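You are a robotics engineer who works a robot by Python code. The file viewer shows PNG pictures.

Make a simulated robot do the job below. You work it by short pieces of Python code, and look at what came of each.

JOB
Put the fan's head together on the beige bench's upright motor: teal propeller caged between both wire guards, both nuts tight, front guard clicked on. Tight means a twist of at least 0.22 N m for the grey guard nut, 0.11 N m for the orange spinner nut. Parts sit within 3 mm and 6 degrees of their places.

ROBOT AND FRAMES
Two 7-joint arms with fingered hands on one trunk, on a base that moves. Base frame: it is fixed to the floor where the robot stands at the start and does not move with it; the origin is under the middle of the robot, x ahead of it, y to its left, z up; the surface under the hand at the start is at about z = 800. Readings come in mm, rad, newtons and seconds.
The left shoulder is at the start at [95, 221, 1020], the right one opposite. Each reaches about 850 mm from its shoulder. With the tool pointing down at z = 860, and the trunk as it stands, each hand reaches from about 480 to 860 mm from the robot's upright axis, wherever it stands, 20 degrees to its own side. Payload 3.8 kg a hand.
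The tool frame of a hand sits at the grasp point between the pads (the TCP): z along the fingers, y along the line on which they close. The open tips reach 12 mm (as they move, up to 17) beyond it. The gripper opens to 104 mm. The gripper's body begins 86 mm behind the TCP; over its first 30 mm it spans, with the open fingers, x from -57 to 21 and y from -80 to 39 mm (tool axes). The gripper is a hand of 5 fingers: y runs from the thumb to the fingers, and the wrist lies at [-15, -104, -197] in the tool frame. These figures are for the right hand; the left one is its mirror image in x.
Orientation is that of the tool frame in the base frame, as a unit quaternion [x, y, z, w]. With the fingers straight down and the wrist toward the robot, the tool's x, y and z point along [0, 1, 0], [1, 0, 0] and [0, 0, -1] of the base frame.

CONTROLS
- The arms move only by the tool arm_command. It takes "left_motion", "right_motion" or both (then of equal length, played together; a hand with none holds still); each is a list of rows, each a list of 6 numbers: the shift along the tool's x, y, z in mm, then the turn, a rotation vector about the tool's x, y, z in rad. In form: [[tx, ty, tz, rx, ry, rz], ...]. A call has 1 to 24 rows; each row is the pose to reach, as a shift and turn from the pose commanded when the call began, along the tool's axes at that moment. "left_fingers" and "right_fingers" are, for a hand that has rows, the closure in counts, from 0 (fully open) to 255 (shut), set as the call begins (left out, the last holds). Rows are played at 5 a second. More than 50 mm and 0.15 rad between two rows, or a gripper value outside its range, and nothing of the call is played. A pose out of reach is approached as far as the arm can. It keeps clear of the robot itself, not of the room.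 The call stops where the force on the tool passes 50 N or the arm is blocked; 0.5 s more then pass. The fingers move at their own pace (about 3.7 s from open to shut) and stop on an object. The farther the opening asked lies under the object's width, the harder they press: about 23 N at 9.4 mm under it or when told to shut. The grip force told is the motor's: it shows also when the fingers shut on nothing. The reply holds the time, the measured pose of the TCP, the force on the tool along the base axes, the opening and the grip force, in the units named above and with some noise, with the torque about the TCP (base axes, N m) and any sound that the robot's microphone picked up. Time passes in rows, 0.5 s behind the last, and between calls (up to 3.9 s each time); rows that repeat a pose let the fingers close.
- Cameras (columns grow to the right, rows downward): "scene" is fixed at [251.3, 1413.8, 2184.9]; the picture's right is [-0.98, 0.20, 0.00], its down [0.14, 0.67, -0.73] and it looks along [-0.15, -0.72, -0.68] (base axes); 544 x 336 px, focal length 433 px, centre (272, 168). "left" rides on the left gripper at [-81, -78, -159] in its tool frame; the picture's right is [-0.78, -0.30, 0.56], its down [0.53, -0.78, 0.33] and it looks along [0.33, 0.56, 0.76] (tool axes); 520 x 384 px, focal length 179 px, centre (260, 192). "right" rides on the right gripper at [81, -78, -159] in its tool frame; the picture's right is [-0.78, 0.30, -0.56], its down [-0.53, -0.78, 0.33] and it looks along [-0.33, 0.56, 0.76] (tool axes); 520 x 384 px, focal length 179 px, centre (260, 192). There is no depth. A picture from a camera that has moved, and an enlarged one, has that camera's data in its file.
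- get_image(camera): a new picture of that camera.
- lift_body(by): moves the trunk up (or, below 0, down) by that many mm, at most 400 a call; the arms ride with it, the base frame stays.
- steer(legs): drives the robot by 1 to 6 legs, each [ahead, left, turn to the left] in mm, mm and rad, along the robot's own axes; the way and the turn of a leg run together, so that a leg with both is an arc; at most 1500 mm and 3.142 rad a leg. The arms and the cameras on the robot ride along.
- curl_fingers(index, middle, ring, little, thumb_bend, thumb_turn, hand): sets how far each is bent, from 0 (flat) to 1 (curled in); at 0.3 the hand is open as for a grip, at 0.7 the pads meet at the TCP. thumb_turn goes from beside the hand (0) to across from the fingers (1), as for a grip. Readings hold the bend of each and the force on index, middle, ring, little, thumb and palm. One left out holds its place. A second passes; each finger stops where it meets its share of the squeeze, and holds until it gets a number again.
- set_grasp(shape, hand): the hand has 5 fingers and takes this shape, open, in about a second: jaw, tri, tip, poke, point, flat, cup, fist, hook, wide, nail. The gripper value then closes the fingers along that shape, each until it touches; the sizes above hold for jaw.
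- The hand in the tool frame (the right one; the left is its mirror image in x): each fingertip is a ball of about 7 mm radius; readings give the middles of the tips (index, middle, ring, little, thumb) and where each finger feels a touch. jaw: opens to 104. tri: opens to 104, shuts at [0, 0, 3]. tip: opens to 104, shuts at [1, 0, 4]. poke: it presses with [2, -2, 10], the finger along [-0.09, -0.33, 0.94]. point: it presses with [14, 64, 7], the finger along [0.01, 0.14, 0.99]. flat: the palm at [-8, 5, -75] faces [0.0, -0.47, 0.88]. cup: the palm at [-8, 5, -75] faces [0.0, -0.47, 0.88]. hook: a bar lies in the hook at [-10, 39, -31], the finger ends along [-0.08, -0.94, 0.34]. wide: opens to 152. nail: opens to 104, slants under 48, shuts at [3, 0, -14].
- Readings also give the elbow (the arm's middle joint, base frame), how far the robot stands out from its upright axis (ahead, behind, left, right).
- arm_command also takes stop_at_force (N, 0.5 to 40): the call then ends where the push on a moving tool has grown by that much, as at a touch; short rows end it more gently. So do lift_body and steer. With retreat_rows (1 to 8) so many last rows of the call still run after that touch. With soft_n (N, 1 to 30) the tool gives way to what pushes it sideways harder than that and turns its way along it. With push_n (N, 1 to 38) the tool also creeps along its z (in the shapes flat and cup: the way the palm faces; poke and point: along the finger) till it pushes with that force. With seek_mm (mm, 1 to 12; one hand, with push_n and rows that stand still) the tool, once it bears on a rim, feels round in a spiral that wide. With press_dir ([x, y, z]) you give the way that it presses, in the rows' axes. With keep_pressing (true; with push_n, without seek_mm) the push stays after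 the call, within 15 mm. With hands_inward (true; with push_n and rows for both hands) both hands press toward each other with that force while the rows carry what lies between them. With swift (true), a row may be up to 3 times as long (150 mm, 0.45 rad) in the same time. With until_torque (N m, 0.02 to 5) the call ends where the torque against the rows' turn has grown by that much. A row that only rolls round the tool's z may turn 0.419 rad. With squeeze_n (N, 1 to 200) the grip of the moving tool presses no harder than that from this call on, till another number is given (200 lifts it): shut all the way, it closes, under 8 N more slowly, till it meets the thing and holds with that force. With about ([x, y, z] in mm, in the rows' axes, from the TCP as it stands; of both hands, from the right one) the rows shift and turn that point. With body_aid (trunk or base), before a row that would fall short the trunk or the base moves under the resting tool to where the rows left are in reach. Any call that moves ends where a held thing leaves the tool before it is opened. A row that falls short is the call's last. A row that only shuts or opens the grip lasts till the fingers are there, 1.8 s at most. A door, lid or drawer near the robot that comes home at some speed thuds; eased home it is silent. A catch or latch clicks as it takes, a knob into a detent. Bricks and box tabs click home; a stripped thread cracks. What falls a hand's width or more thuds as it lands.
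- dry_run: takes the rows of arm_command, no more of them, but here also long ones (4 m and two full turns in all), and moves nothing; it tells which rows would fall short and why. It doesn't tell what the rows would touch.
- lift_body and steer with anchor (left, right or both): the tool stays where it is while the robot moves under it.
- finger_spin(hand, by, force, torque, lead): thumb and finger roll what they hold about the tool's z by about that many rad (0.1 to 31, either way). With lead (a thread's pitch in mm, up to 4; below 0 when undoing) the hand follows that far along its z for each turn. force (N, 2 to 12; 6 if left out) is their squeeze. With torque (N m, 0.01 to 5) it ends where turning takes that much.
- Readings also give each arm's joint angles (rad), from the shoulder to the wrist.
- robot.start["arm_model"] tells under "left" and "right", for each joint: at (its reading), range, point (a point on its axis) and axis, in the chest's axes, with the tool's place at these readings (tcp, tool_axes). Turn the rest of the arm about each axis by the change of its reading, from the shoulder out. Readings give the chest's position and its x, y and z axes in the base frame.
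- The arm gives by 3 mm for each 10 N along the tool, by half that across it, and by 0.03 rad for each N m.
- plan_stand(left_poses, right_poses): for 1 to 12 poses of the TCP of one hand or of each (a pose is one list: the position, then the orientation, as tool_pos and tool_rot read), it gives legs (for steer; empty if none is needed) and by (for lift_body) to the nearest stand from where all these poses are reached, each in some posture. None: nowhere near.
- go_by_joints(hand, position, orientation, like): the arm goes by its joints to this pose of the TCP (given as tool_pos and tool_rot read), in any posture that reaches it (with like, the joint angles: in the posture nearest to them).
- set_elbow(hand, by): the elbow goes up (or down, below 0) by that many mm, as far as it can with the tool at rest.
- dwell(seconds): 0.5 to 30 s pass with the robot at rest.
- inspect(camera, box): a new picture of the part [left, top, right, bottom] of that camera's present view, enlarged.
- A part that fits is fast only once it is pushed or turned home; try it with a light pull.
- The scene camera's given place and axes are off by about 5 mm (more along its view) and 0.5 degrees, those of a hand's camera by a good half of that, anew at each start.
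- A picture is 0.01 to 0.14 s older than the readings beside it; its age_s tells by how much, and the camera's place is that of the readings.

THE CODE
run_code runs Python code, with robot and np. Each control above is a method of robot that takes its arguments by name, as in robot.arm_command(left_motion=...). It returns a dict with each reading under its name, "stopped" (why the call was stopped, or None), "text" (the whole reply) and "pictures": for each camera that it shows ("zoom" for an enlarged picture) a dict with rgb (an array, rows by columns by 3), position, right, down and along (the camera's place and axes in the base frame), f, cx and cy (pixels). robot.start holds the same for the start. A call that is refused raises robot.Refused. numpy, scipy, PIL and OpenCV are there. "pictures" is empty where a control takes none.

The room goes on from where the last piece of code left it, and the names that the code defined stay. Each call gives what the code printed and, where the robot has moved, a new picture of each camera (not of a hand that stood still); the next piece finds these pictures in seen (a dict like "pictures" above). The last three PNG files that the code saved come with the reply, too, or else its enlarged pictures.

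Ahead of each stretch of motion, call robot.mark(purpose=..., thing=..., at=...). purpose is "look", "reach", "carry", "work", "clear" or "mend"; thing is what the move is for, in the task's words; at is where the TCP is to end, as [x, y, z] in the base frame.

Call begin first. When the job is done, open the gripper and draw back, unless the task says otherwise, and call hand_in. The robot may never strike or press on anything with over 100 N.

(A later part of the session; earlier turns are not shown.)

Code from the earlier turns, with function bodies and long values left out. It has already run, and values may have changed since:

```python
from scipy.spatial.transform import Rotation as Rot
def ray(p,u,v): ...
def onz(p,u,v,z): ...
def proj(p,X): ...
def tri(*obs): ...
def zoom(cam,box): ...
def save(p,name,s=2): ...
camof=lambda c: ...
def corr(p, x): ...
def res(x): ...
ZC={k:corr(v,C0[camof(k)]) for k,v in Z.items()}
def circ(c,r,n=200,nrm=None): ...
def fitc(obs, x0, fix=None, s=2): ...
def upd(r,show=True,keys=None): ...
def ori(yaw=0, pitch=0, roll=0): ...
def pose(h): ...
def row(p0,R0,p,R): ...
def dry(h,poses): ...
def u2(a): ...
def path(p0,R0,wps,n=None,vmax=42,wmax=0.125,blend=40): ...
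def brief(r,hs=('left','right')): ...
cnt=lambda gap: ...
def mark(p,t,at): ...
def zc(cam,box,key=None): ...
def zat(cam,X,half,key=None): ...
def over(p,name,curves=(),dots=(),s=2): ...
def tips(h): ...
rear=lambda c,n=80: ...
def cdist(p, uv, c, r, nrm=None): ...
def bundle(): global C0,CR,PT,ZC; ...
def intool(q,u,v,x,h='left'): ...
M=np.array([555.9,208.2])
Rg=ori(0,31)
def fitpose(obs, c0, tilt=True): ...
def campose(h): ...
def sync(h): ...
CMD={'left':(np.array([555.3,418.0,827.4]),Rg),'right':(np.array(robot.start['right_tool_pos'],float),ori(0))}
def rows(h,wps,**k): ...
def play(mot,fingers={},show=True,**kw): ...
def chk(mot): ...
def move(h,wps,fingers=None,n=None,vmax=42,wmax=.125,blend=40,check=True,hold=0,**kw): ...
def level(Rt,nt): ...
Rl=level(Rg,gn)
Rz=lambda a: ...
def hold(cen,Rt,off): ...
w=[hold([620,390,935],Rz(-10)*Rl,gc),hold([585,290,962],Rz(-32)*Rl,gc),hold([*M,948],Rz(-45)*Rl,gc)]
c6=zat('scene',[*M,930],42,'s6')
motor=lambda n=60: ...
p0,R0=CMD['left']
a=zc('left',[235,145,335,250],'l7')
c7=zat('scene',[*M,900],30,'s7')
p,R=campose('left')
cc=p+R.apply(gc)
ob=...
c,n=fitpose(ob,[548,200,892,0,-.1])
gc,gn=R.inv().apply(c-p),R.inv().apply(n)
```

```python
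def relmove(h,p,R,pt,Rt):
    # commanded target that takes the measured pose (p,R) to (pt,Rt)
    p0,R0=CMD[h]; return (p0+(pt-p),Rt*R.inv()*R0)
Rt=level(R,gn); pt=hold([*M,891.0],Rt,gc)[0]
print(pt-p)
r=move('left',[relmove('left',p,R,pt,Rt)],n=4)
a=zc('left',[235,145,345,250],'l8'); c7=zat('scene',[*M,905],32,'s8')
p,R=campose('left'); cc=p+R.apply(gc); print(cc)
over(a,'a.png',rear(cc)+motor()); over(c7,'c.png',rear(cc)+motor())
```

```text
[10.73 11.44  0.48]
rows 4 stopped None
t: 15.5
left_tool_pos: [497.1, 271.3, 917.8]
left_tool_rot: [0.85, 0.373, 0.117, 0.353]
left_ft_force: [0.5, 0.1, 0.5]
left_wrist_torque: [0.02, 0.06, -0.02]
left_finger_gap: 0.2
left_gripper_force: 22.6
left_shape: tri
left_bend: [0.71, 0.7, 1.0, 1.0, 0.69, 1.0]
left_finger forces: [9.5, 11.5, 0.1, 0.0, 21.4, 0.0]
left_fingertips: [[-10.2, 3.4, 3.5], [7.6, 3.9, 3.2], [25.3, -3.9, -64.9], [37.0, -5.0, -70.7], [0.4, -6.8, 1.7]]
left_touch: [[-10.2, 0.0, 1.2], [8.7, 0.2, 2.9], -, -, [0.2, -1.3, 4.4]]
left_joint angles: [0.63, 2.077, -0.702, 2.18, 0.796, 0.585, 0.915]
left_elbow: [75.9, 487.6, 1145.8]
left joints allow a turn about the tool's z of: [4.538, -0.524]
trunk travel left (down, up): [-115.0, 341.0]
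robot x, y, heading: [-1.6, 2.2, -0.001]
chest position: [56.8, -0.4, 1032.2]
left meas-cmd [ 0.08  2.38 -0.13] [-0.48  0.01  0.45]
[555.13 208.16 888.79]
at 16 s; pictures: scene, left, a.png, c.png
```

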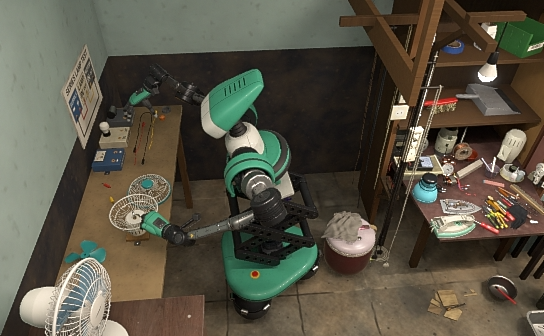

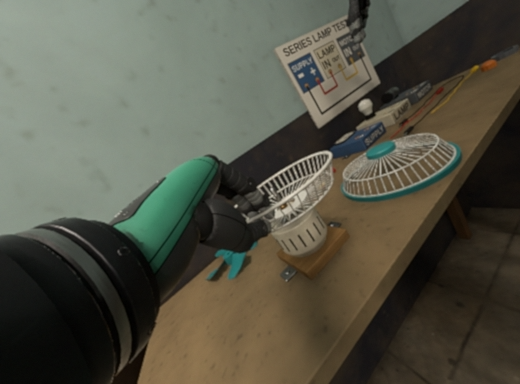

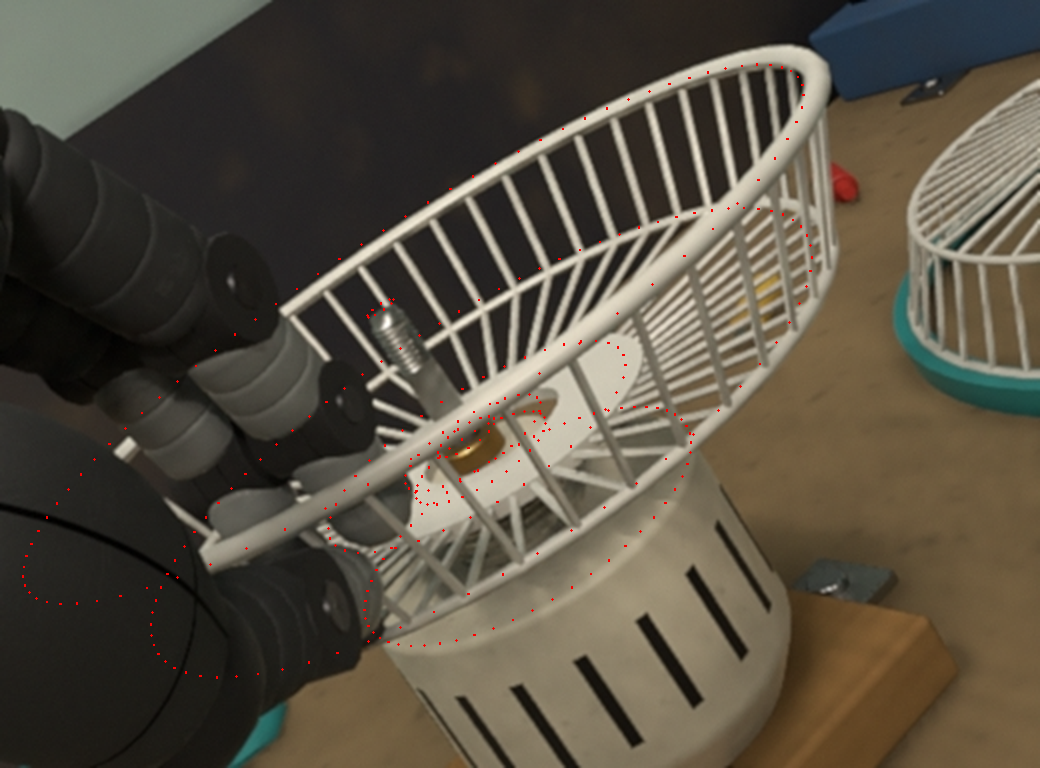

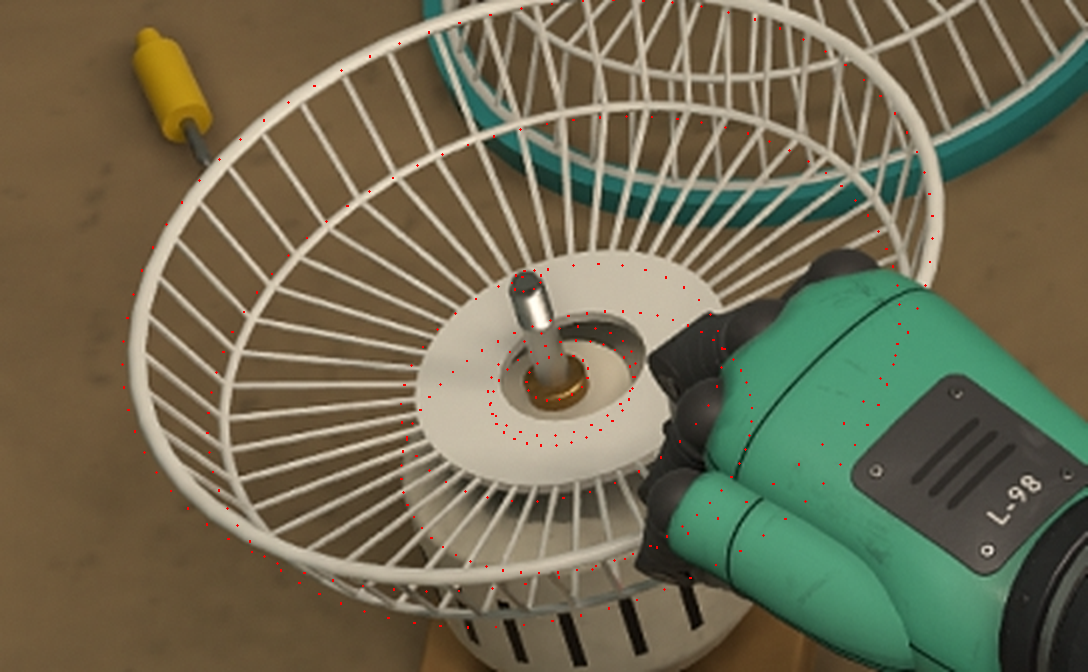

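```python
ob=[(ZC['l8'],36.6,89.9,[(290,308),(430,213),(580,127),(700,72),(780,55),(817,85),(775,165),(690,252),(570,347),(440,436),(300,515)]),
(ZC['l8'],9.3,77.8,[(375,383),(480,310),(580,257),(680,218),(833,262),(767,368),(688,443),(577,527),(468,597),(410,625)]),
(ZC['s8'],36.6,89.9,[(490,10),(345,68),(220,168),(150,280),(139,360),(180,475),(300,553),(440,576),(600,556),(935,215),(905,110),(820,28)]),
(ZC['s8'],9.3,77.8,[(650,104),(480,134),(330,222),(235,355),(780,126),(860,180),(470,613),(600,598)]),
(ZC['s8'],3.4,16.6,[(590,312),(645,352),(618,400),(560,420),(515,411),(499,380),(530,335)])]
c,n=fitpose(ob,[553,206,890,0,0])
gc,gn=R.inv().apply(c-p),R.inv().apply(n); print(gc,gn)
c9=zat('scene',[*M,892],12,'s9'); over(c9,'c.png',[circ(c+3.4*n,16.6,40,n)]+motor())
```

```text
centre [552.82 203.13 887.07] tilt deg [1.35 0.11] rms px 1.09
[-8.62 40.81 81.74] [-0.05  0.7  -0.71]
at 16 s; pictures: c.png
```

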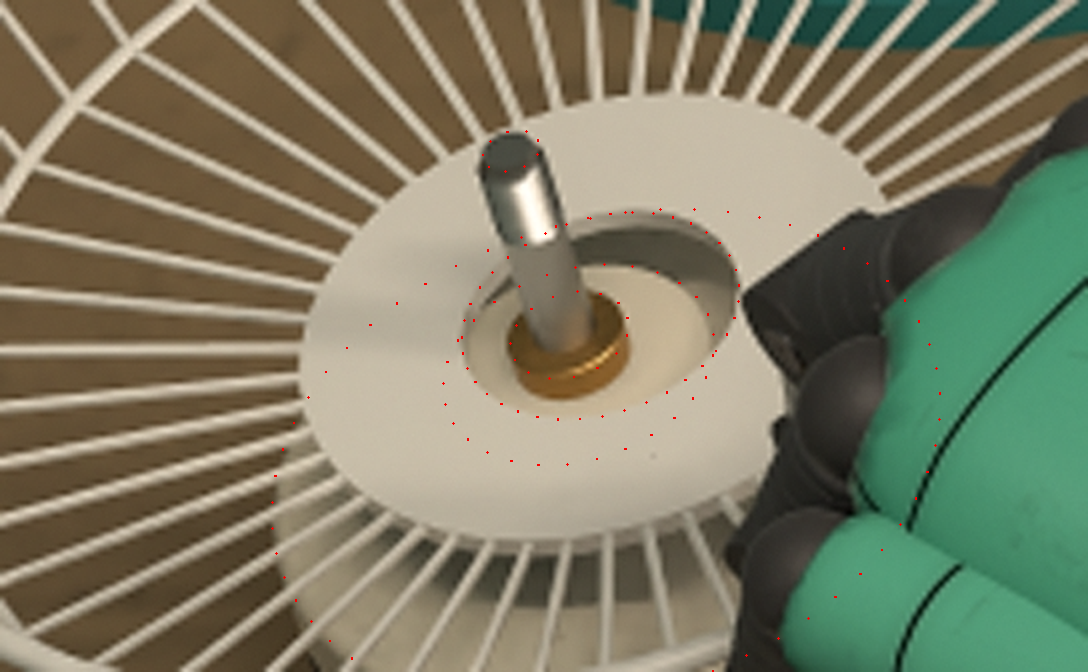

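```python
p0,R0=CMD['left']
r=move('left',[(p0+[1.5,2.5,1.5],R0),(p0+[3.1,5.2,0.8],R0)],n=3,blend=0)
a=zc('left',[235,145,345,250],'l9'); c9=zat('scene',[*M,892],14,'s9')
p,R=campose('left'); cc=p+R.apply(gc); nn=R.apply(gn); print(cc,nn)
over(a,'a.png',rear(cc)); over(c9,'c.png',[circ(cc+3.4*nn,16.6,40,nn)])
```

```text
rows 3 stopped None
t: 16.4
left_tool_pos: [501.7, 275.7, 919.7]
left_tool_rot: [0.851, 0.372, 0.117, 0.352]
left_ft_force: [-0.3, -0.3, -0.5]
left_wrist_torque: [0.05, 0.02, 0.01]
left_finger_gap: 0.2
left_gripper_force: 22.7
left_shape: tri
left_bend: [0.71, 0.7, 1.0, 1.0, 0.69, 1.0]
left_finger forces: [10.3, 11.9, 0.0, 0.0, 22.3, 0.0]
left_fingertips: [[-10.2, 3.4, 3.5], [7.6, 3.9, 3.2], [25.3, -3.9, -64.9], [37.0, -5.0, -70.7], [-0.3, -6.4, 2.3]]
left_touch: [[-10.3, 0.4, 0.6], [9.0, 0.8, 3.6], -, -, [-0.2, -1.7, 4.6]]
left_joint angles: [0.62, 2.079, -0.691, 2.161, 0.785, 0.597, 0.93]
left_elbow: [78.3, 484.5, 1146.8]
left joints allow a turn about the tool's z of: [6.283, -0.524]
trunk travel left (down, up): [-115.0, 341.0]
robot x, y, heading: [-1.6, 2.2, -0.001]
chest position: [56.7, -0.5, 1032.2]
left meas-cmd [1.58 1.58 0.97] [-0.33  0.02  0.32]
[554.22 207.96 889.54] [0.02 0.   1.  ]
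at 16 s; pictures: scene, left, a.png, c.png
```

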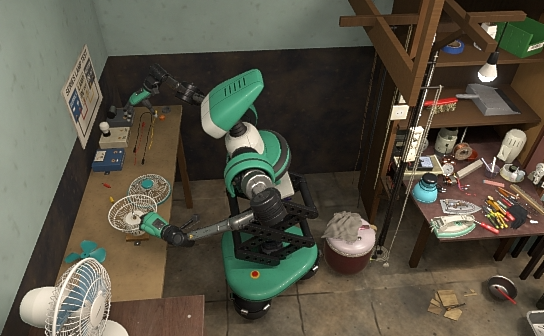

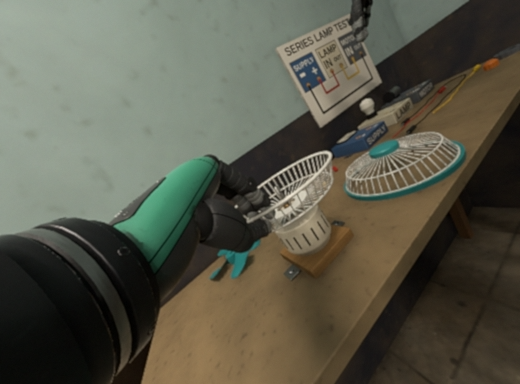

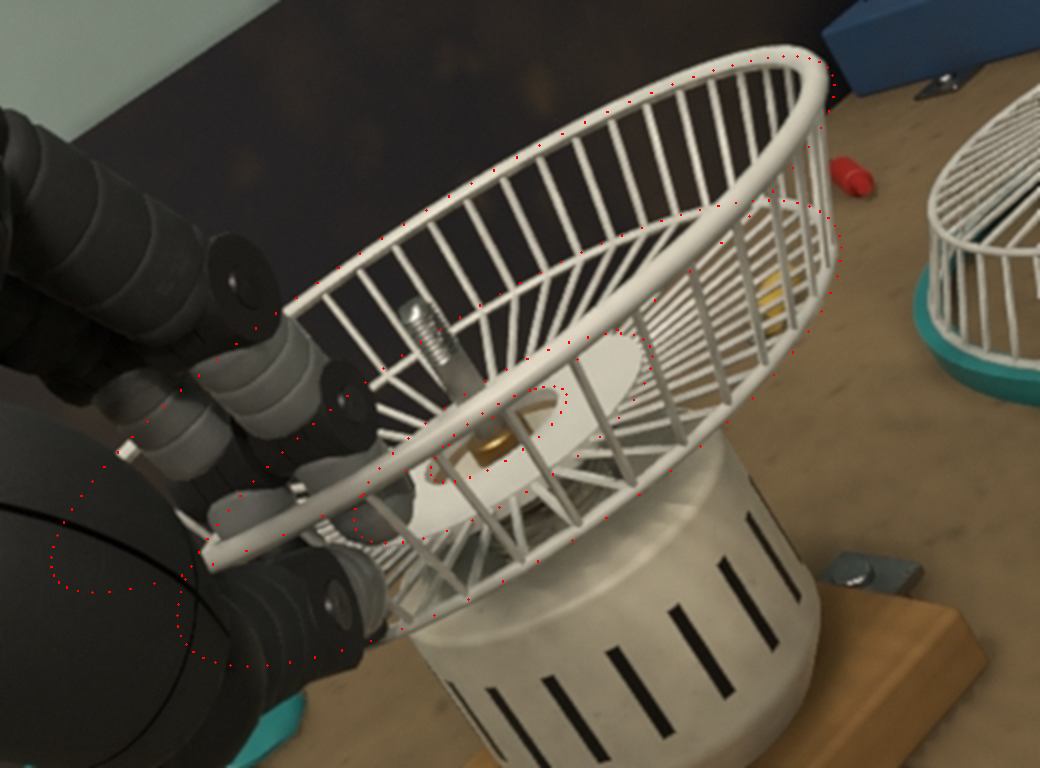

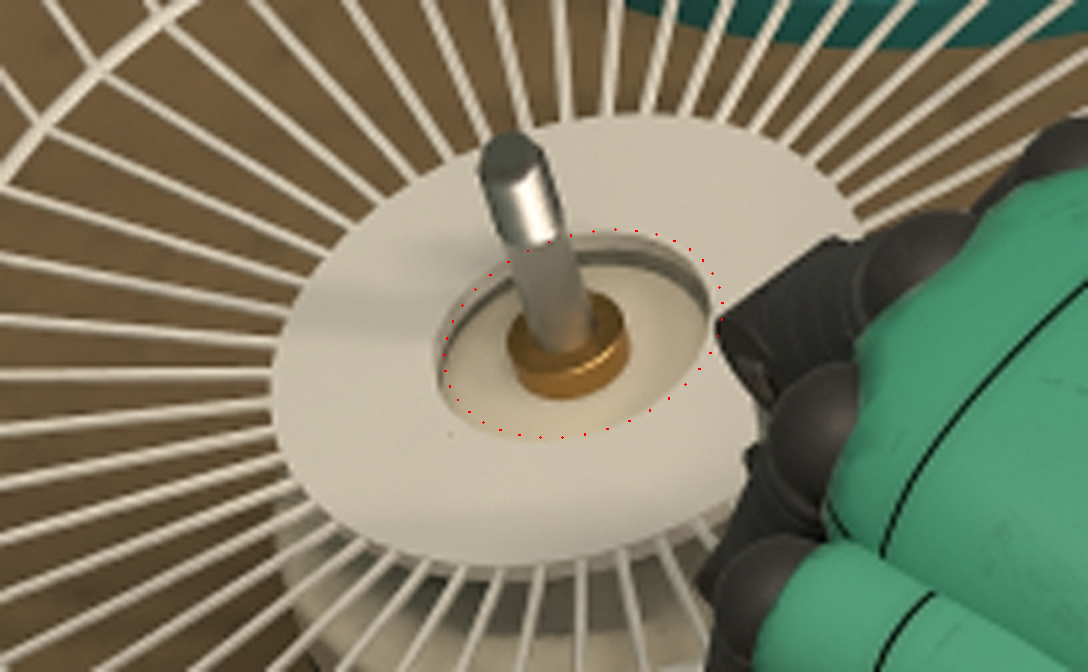

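```python
p0,R0=CMD['left']
mark('carry','rear wire guard',p0+[0.4,0,-18])
r=move('left',[(p0+[0.4,0,-18],R0)],n=5,stop_at_force=4)
a=zc('left',[235,135,345,240],'l10'); c9=zat('scene',[*M,892],32,'s10')
p,R=campose('left'); cc=p+R.apply(gc); nn=R.apply(gn); print(cc,nn)
over(a,'a.png',rear([*M,872])); over(c9,'c.png',rear([*M,872]))
```

```text
rows 5 stopped None
t: 17.8
left_tool_pos: [501.7, 274.1, 902.9]
left_tool_rot: [0.85, 0.373, 0.117, 0.352]
left_ft_force: [-0.1, -0.1, 0.4]
left_wrist_torque: [-0.02, -0.02, -0.02]
left_finger_gap: 0.2
left_gripper_force: 23.2
left_shape: tri
left_bend: [0.71, 0.71, 1.0, 1.0, 0.69, 1.0]
left_finger forces: [8.7, 10.9, 0.0, 0.0, 20.0, 0.1]
left_fingertips: [[-7.7, 5.2, 2.9], [8.2, 2.5, 4.3], [25.3, -3.9, -64.9], [37.0, -5.0, -70.7], [-0.3, -6.4, 2.3]]
left_touch: [[-7.7, 0.0, 2.2], [9.3, -0.6, 1.7], -, -, [-0.4, -1.0, 2.5]]
left_joint angles: [0.607, 2.03, -0.712, 2.152, 0.778, 0.585, 0.887]
left_elbow: [81.8, 491.6, 1135.7]
left joints allow a turn about the tool's z of: [4.712, -0.524]
trunk travel left (down, up): [-115.0, 341.0]
robot x, y, heading: [-1.6, 2.2, -0.001]
chest position: [56.5, -0.4, 1032.2]
left meas-cmd [ 1.18 -0.02  2.17] [-0.38  0.05  0.46]
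[556.55 206.9  873.68] [0.02 0.   1.  ]
at 18 s; pictures: scene, left, a.png, c.png
```

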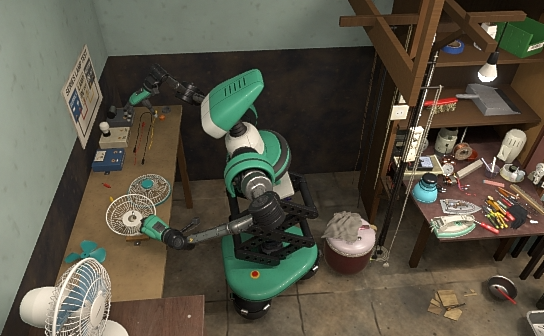

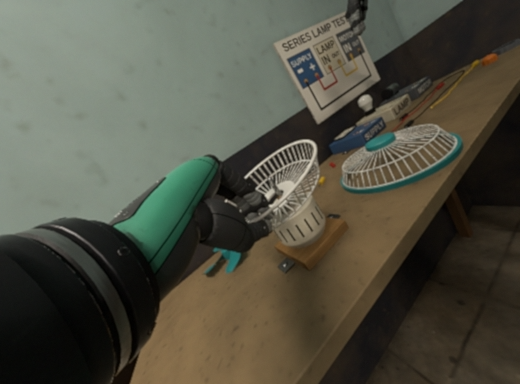

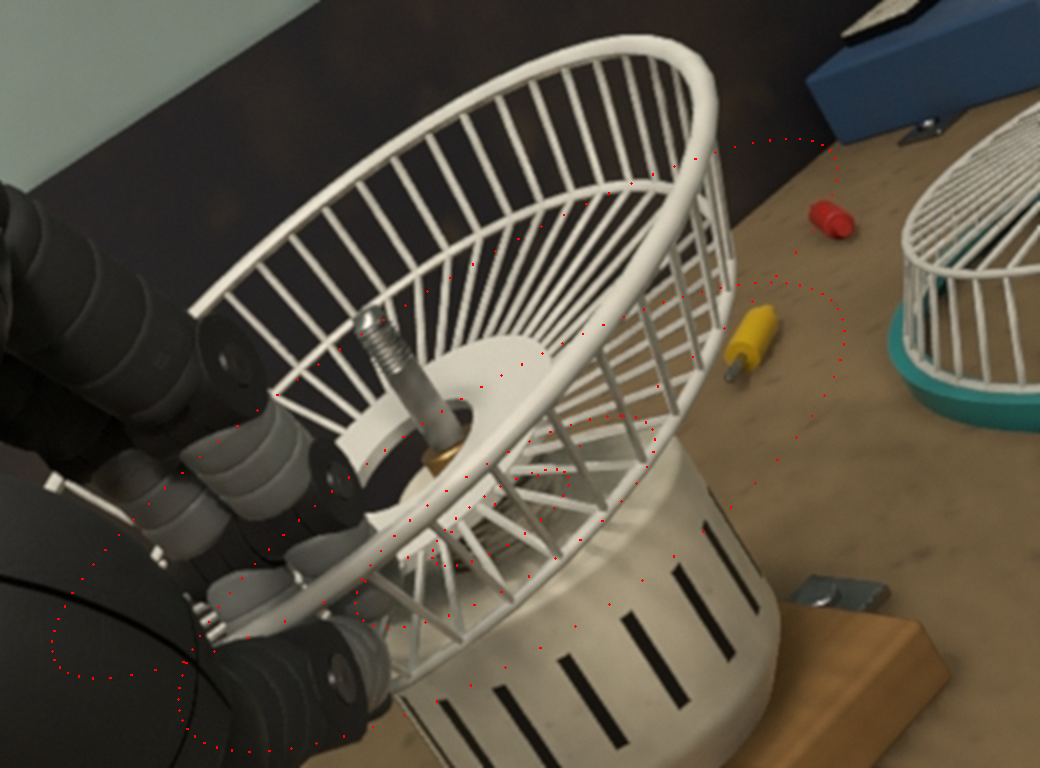

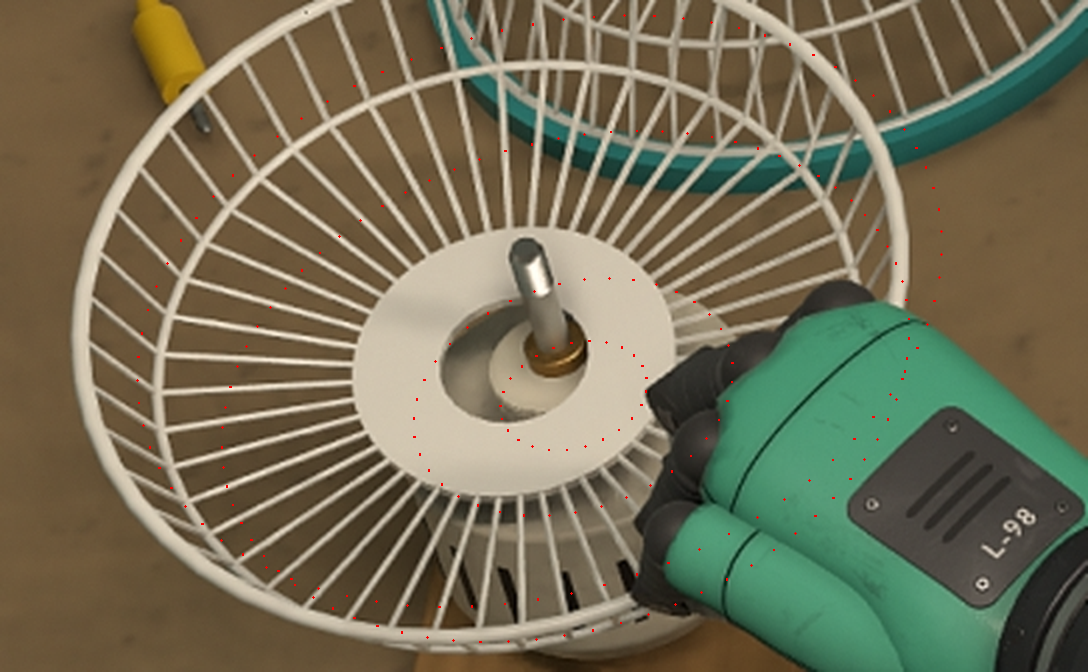

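```python
ob=[(ZC['l10'],36.6,89.9,[(200,308),(320,200),(460,105),(560,60),(640,44),(702,90),(685,200),(625,295),(530,410),(430,505),(320,592)]),
(ZC['l10'],9.3,77.8,[(275,390),(415,273),(510,218),(620,185),(730,300),(677,417),(606,510),(512,602),(412,677)]),
(ZC['s10'],36.6,89.9,[(310,12),(200,90),(115,200),(81,330),(115,460),(220,570),(350,623),(480,635),(600,617),(900,250),(870,130),(790,38)]),
(ZC['s10'],9.3,77.8,[(540,65),(370,102),(230,210),(159,380),(200,505),(710,98),(820,195),(848,262)]),
(ZC['s10'],3.4,16.6,[(440,372),(470,318),(510,298),(586,365),(555,405),(505,422),(460,408)])]
c,n=fitpose(ob,[563,206,892,-.2,.2])
gc,gn=R.inv().apply(c-p),R.inv().apply(n); print(gc,gn,p)
E=circ(c,16.6,13,n); print(np.c_[E,np.hypot(*(E[:,:2]-M).T)])
c9=zat('scene',[*M,892],14,'s11'); over(c9,'c.png',[circ(c+3.4*n,16.6,40,n)]+motor()[1:])
```

```text
centre [564.84 212.72 892.04] tilt deg [-5.09 11.28] rms px 1.45
[ 0.16 55.24 69.32] [ 0.02  0.53 -0.84] [502.34 274.43 904.04]
[[581.37 212.86 893.48  25.89]
 [579.23 220.99 891.69  26.6 ]
 [573.23 226.9  889.99  25.49]
 [564.98 229.01 888.85  22.7 ]
 [556.69 226.76 888.55  18.57]
 [550.58 220.74 889.2   13.62]
 [548.3  212.58 890.6    8.77]
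 [550.44 204.45 892.39   6.62]
 [556.45 198.54 894.09   9.67]
 [564.7  196.43 895.24  14.69]
 [572.98 198.68 895.53  19.55]
 [579.09 204.7  894.89  23.45]
 [581.37 212.86 893.48  25.89]]
at 18 s; pictures: c.png
```

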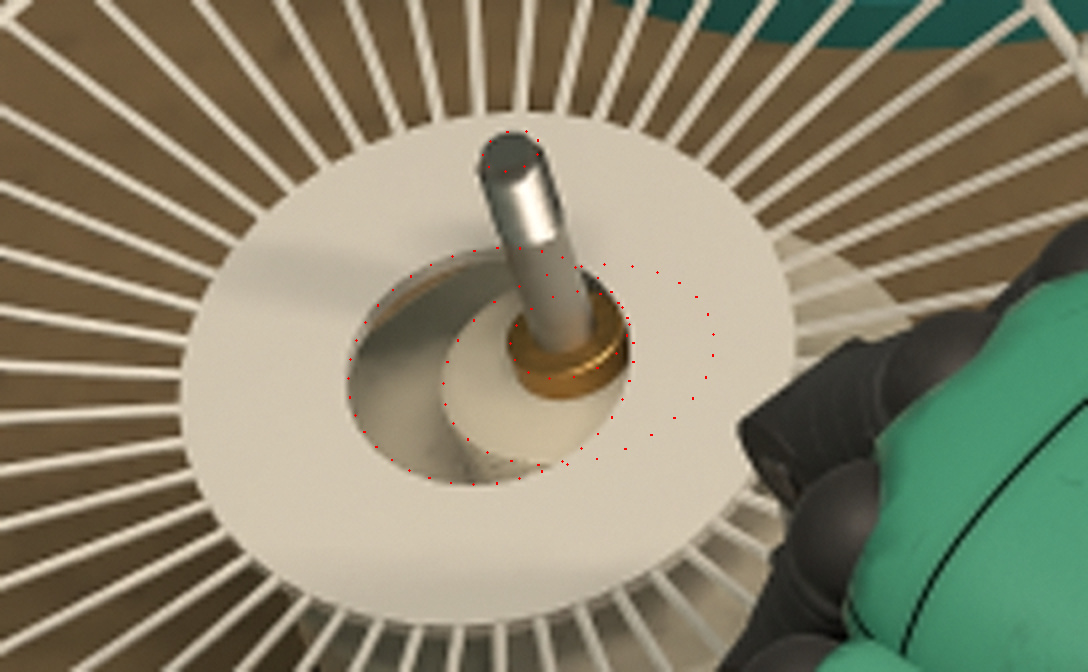

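```python
p0,R0=CMD['left']
mark('mend','rear wire guard',p0+[-9.5,-2,3])
r=move('left',[(p0+[-9.5,-2,3],R0)],n=4,stop_at_force=5)
a=zc('left',[235,135,345,240],'l12'); b=zat('scene',[*M,892],32,'s12'); c9=zat('scene',[*M,892],14,'s12z')
p,R=campose('left'); cc=p+R.apply(gc); nn=R.apply(gn); print(p,cc,nn)
over(a,'a.png'); over(b,'b.png');over(c9,'c.png',[circ(cc+3.4*nn,16.6,40,nn)])
```

```text
rows 4 stopped None
t: 19.1
left_tool_pos: [490.6, 273.8, 904.5]
left_tool_rot: [0.851, 0.372, 0.116, 0.352]
left_ft_force: [-0.6, 0.5, -0.4]
left_wrist_torque: [-0.01, 0.0, -0.01]
left_finger_gap: 0.2
left_gripper_force: 22.9
left_shape: tri
left_bend: [0.71, 0.71, 1.0, 1.0, 0.69, 1.0]
left_finger forces: [9.5, 10.8, 0.0, 0.1, 20.6, 0.0]
left_fingertips: [[-7.7, 5.2, 2.9], [8.2, 2.5, 4.3], [25.3, -3.9, -64.9], [37.0, -5.0, -70.7], [-0.3, -6.4, 2.3]]
left_touch: [[-8.3, 1.1, 1.6], [8.0, -2.0, 2.8], -, -, [-0.1, -1.8, 3.1]]
left_joint angles: [0.644, 2.063, -0.756, 2.187, 0.799, 0.595, 0.866]
left_elbow: [72.8, 486.3, 1142.1]
left joints allow a turn about the tool's z of: [4.363, -0.524]
trunk travel left (down, up): [-115.0, 341.0]
robot x, y, heading: [-1.6, 2.2, -0.001]
chest position: [56.7, -0.4, 1032.2]
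left meas-cmd [-0.42  1.68  0.77] [-0.37  0.12  0.28]
[491.87 273.01 905.01] [554.41 211.4  892.72] [-0.08  0.19  0.98]
at 19 s; pictures: scene, left, a.png, b.png, c.png
```

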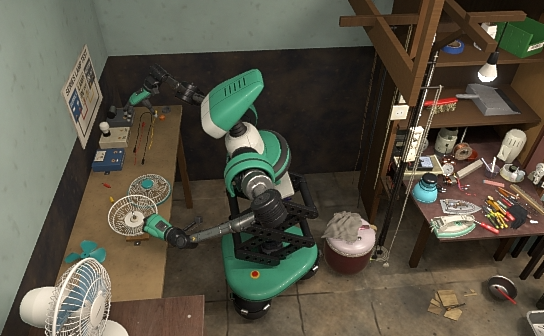

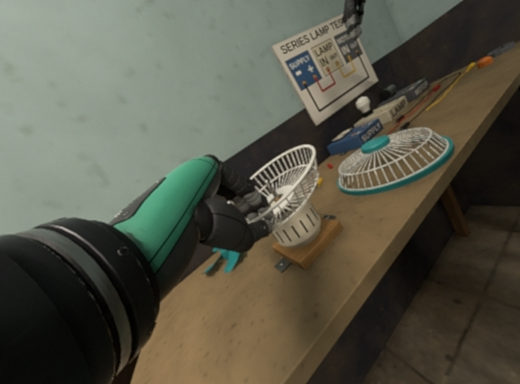

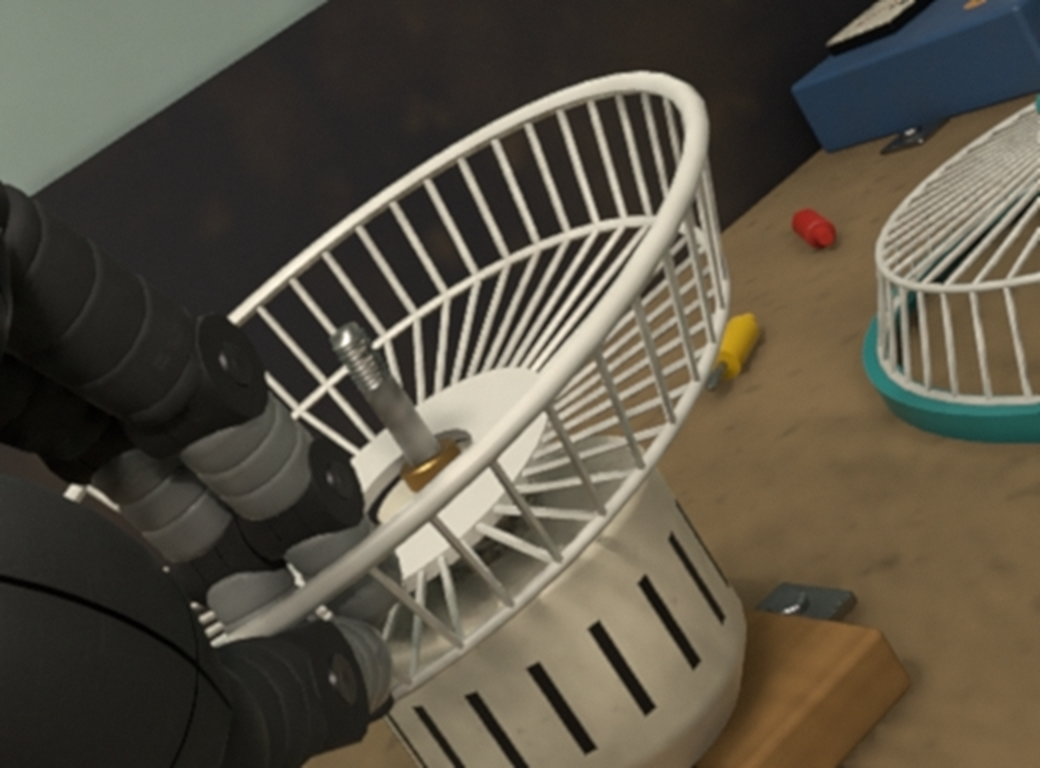

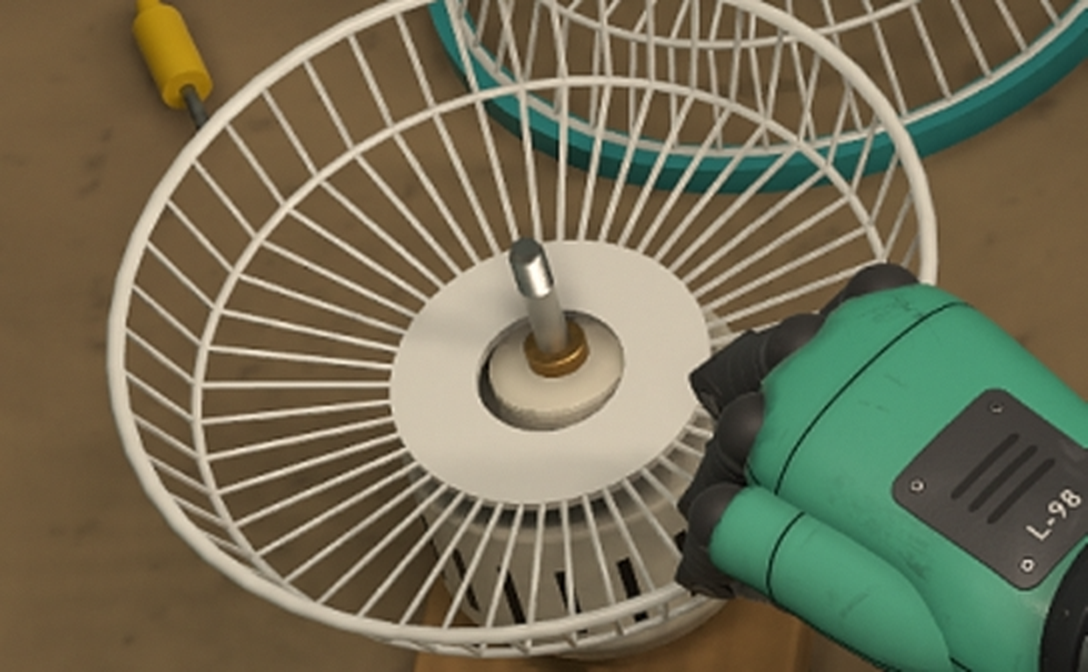

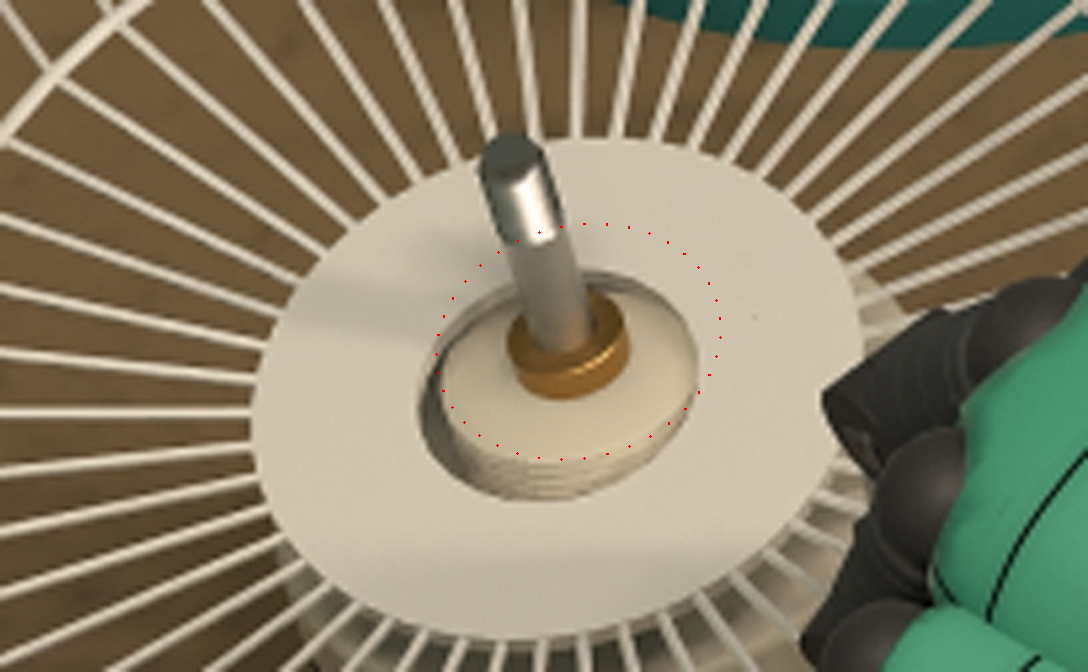

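```python
ob=[(ZC['l12'],36.6,89.9,[(240,313),(355,222),(490,133),(590,90),(645,81),(695,125),(670,220),(615,305),(530,410),(430,505),(320,590)]),
(ZC['l12'],9.3,77.8,[(297,412),(440,298),(530,250),(625,221),(724,320),(675,420),(606,514),(512,607),(415,682)]),
(ZC['s12'],36.6,89.9,[(350,28),(240,110),(155,215),(117,350),(150,475),(250,575),(370,625),(500,634),(620,609),(930,240),(895,125),(820,45)]),
(ZC['s12'],9.3,77.8,[(590,80),(430,112),(290,210),(199,390),(232,520),(740,115),(850,200),(875,250)]),
(ZC['s12z'],3.4,16.6,[(418,408),(455,322),(505,286),(600,270),(670,300),(699,365),(660,450),(600,489),(535,500),(450,472)])]
c,n=fitpose(ob,[557,210,886,-.1,.1])
gc,gn=R.inv().apply(c-p),R.inv().apply(n); print(gc,gn,p)
E=circ(c,16.6,13,n); print(np.c_[E,np.hypot(*(E[:,:2]-M).T)])
```

```text
centre [557.69 212.87 886.78] tilt deg [-2.62  8.99] rms px 1.4
[ 3.86 52.27 74.38] [ 0.02  0.58 -0.81] [491.87 273.01 905.01]
[[574.27 212.93 887.53  18.97]
 [572.08 221.12 886.14  20.71]
 [566.03 227.1  884.93  21.45]
 [557.75 229.27 884.21  21.15]
 [549.45 227.04 884.18  19.92]
 [543.36 221.02 884.85  17.94]
 [541.11 212.81 886.03  15.5 ]
 [543.3  204.62 887.42  13.1 ]
 [549.35 198.64 888.63  11.59]
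 [557.63 196.47 889.35  11.86]
 [565.93 198.7  889.38  13.82]
 [572.02 204.72 888.71  16.49]
 [574.27 212.93 887.53  18.97]]
at 19 s; pictures: none, as the robot has not moved
```

```python
p0,R0=CMD['left']
mark('mend','rear wire guard',p0+[-1.5,-5.3,0])
r=move('left',[(p0+[-1.5,-5.3,0],R0)],n=3,stop_at_force=5)
a=zc('left',[235,135,345,240],'l13'); b=zat('scene',[*M,892],32,'s13'); c9=zat('scene',[*M,892],14,'s13z')
p,R=campose('left'); print(p)
over(a,'a.png',rear([*M,872])); over(b,'b.png',rear([*M,872]));over(c9,'c.png')
```

```text
rows 3 stopped None
t: 20.3
left_tool_pos: [489.9, 268.1, 903.1]
left_tool_rot: [0.851, 0.372, 0.116, 0.352]
left_ft_force: [1.0, 0.0, -1.0]
left_wrist_torque: [0.03, 0.03, 0.0]
left_finger_gap: 0.2
left_gripper_force: 22.7
left_shape: tri
left_bend: [0.71, 0.71, 1.0, 1.0, 0.69, 1.0]
left_finger forces: [9.8, 10.9, 0.0, 0.0, 20.6, 0.1]
left_fingertips: [[-7.7, 5.2, 2.9], [8.2, 2.5, 4.3], [25.3, -3.9, -64.9], [37.0, -5.0, -70.7], [-0.3, -6.4, 2.3]]
left_touch: [[-8.2, 1.3, 1.8], [7.7, -2.3, 2.8], -, -, [-0.5, -2.9, 2.8]]
left_joint angles: [0.653, 2.059, -0.759, 2.204, 0.81, 0.578, 0.852]
left_elbow: [74.8, 488.4, 1140.6]
left joints allow a turn about the tool's z of: [4.363, -0.524]
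trunk travel left (down, up): [-115.0, 341.0]
robot x, y, heading: [-1.6, 2.2, -0.001]
chest position: [56.7, -0.5, 1032.2]
left meas-cmd [ 0.38  1.28 -0.63] [-0.37  0.12  0.28]
[492.45 266.96 905.07]
at 20 s; pictures: scene, left, a.png, b.png, c.png
```

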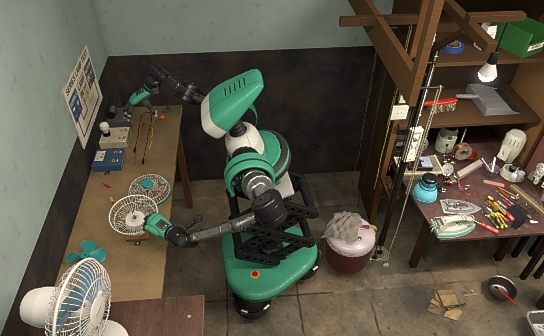

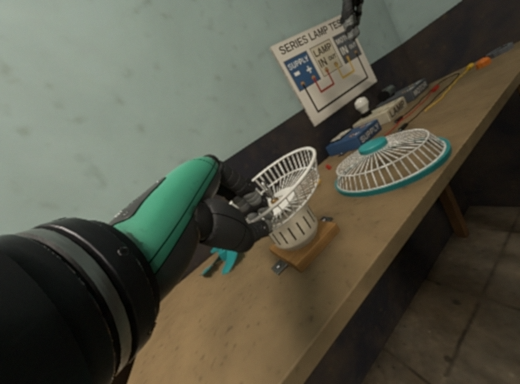

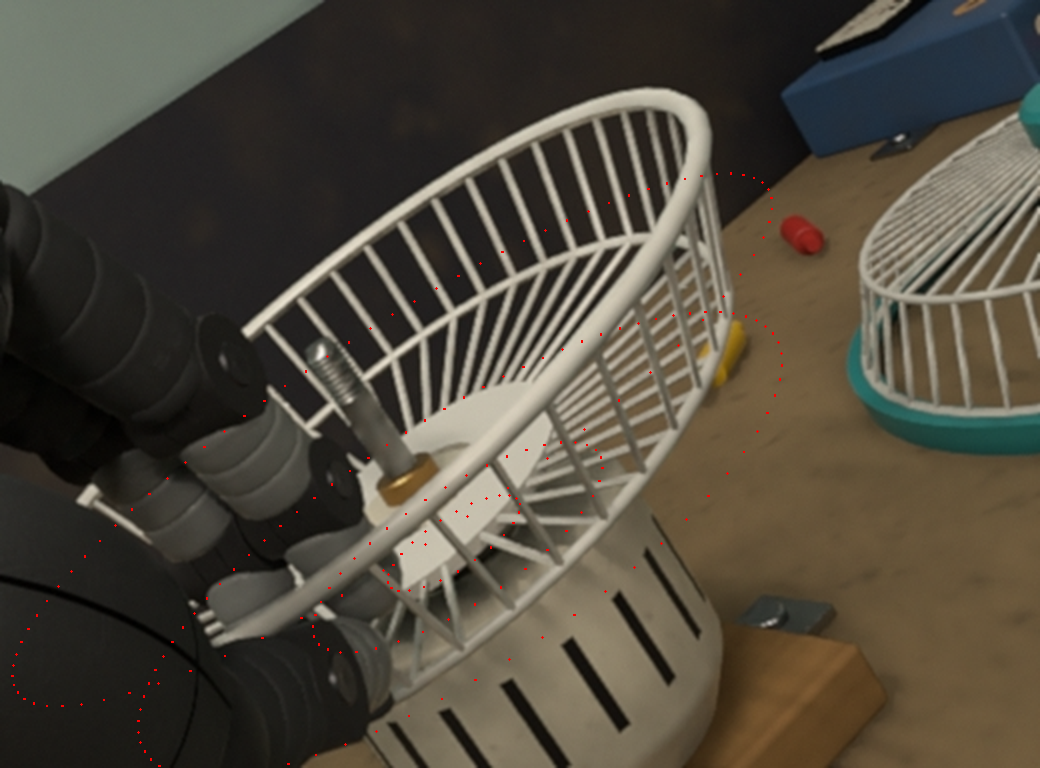

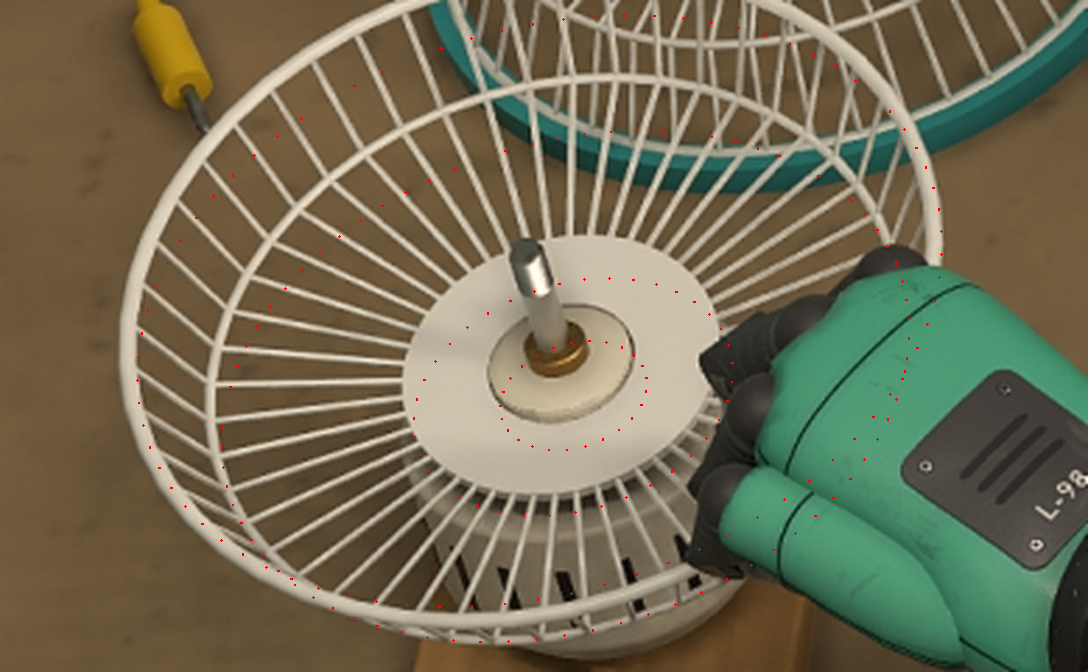

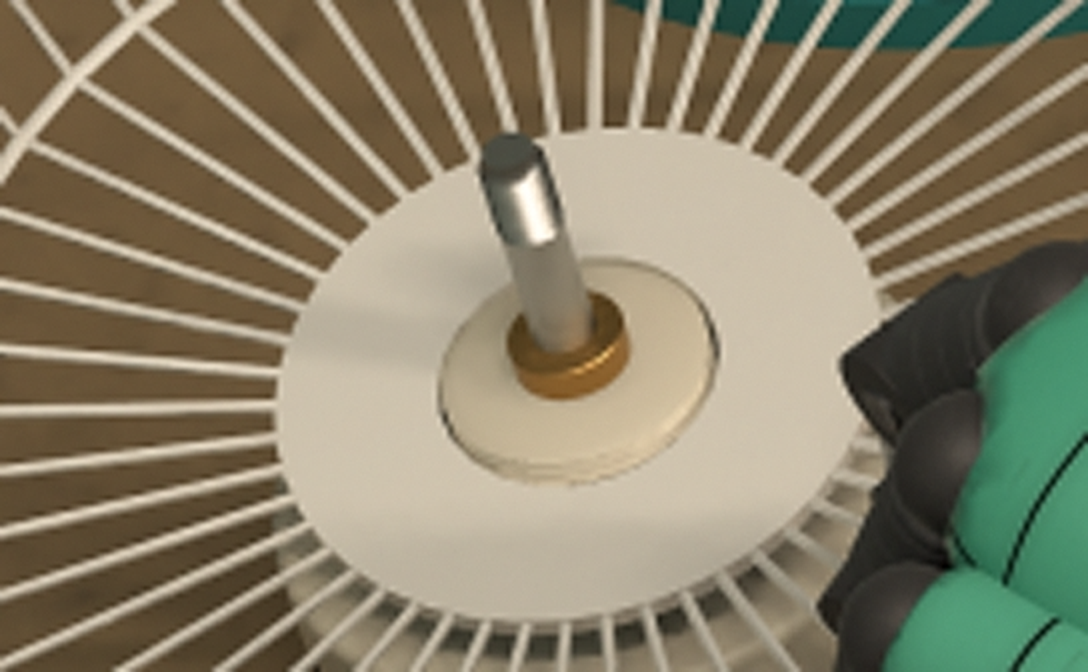

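```python
ob=[(ZC['l13'],36.6,89.9,[(255,325),(365,239),(500,150),(600,107),(655,98),(698,140),(670,230),(615,310),(530,410),(430,505),(320,590)]),
(ZC['l13'],9.3,77.8,[(315,422),(440,322),(530,272),(625,241),(728,315),(677,425),(606,517),(513,609),(415,683)]),
(ZC['s13'],36.6,89.9,[(360,30),(250,108),(165,210),(128,350),(160,465),(260,565),(380,613),(500,621),(620,599),(934,230),(900,125),(820,40)]),
(ZC['s13'],9.3,77.8,[(610,77),(445,110),(298,208),(212,390),(243,510),(740,104),(860,192)]),
(ZC['s13z'],3.4,16.6,[(438,393),(475,308),(620,257),(690,285),(719,350),(680,432),(560,485),(470,457)])]
c,n=fitpose(ob,[556,208,884,-.1,.1])
gc,gn=R.inv().apply(c-p),R.inv().apply(n)
Rt=level(R,gn); pt=hold([c[0],c[1],872.0],Rt,gc)[0]; pm=hold([c[0],c[1],879.0],Rt,gc)[0]
print(pt-p)
mark('carry','rear wire guard',pt)
r=move('left',[relmove('left',p,R,pm,Rt),relmove('left',p,R,pt,Rt)],n=5,blend=10,stop_at_force=6)
a=zc('left',[235,135,345,240],'l14'); b=zat('scene',[*M,892],32,'s14')
p,R=campose('left'); print(p)
over(a,'a.png',rear([*M,872])); over(b,'b.png',rear([*M,872]))
```

```text
centre [555.81 209.4  884.76] tilt deg [-1.11  7.7 ] rms px 1.53
[ 0.48 -3.3  -4.05]
rows 5 stopped None
t: 21.8
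left_tool_pos: [489.6, 263.0, 899.3]
left_tool_rot: [0.873, 0.367, 0.134, 0.292]
left_ft_force: [-0.6, 0.4, 0.0]
left_wrist_torque: [-0.01, 0.06, 0.01]
left_finger_gap: 0.2
left_gripper_force: 22.4
left_shape: tri
left_bend: [0.71, 0.71, 1.0, 1.0, 0.69, 1.0]
left_finger forces: [9.7, 10.9, 0.0, 0.0, 20.7, 0.0]
left_fingertips: [[-7.7, 5.2, 2.9], [8.2, 2.5, 4.3], [25.3, -3.9, -64.9], [37.0, -5.0, -70.7], [-0.3, -6.4, 2.3]]
left_touch: [[-8.0, 1.2, 1.7], [7.5, -2.0, 3.9], -, -, [0.3, -2.6, 3.1]]
left_joint angles: [0.613, 2.112, -0.672, 2.244, 0.763, 0.473, 0.871]
left_elbow: [75.6, 480.6, 1154.9]
left joints allow a turn about the tool's z of: [4.363, -0.349]
trunk travel left (down, up): [-115.0, 341.0]
robot x, y, heading: [-1.6, 2.2, -0.001]
chest position: [56.7, -0.4, 1032.2]
left meas-cmd [-0.4  -0.52 -0.38] [-0.44 -0.14  0.38]
[491.69 262.94 899.04]
at 22 s; pictures: scene, left, a.png, b.png
```

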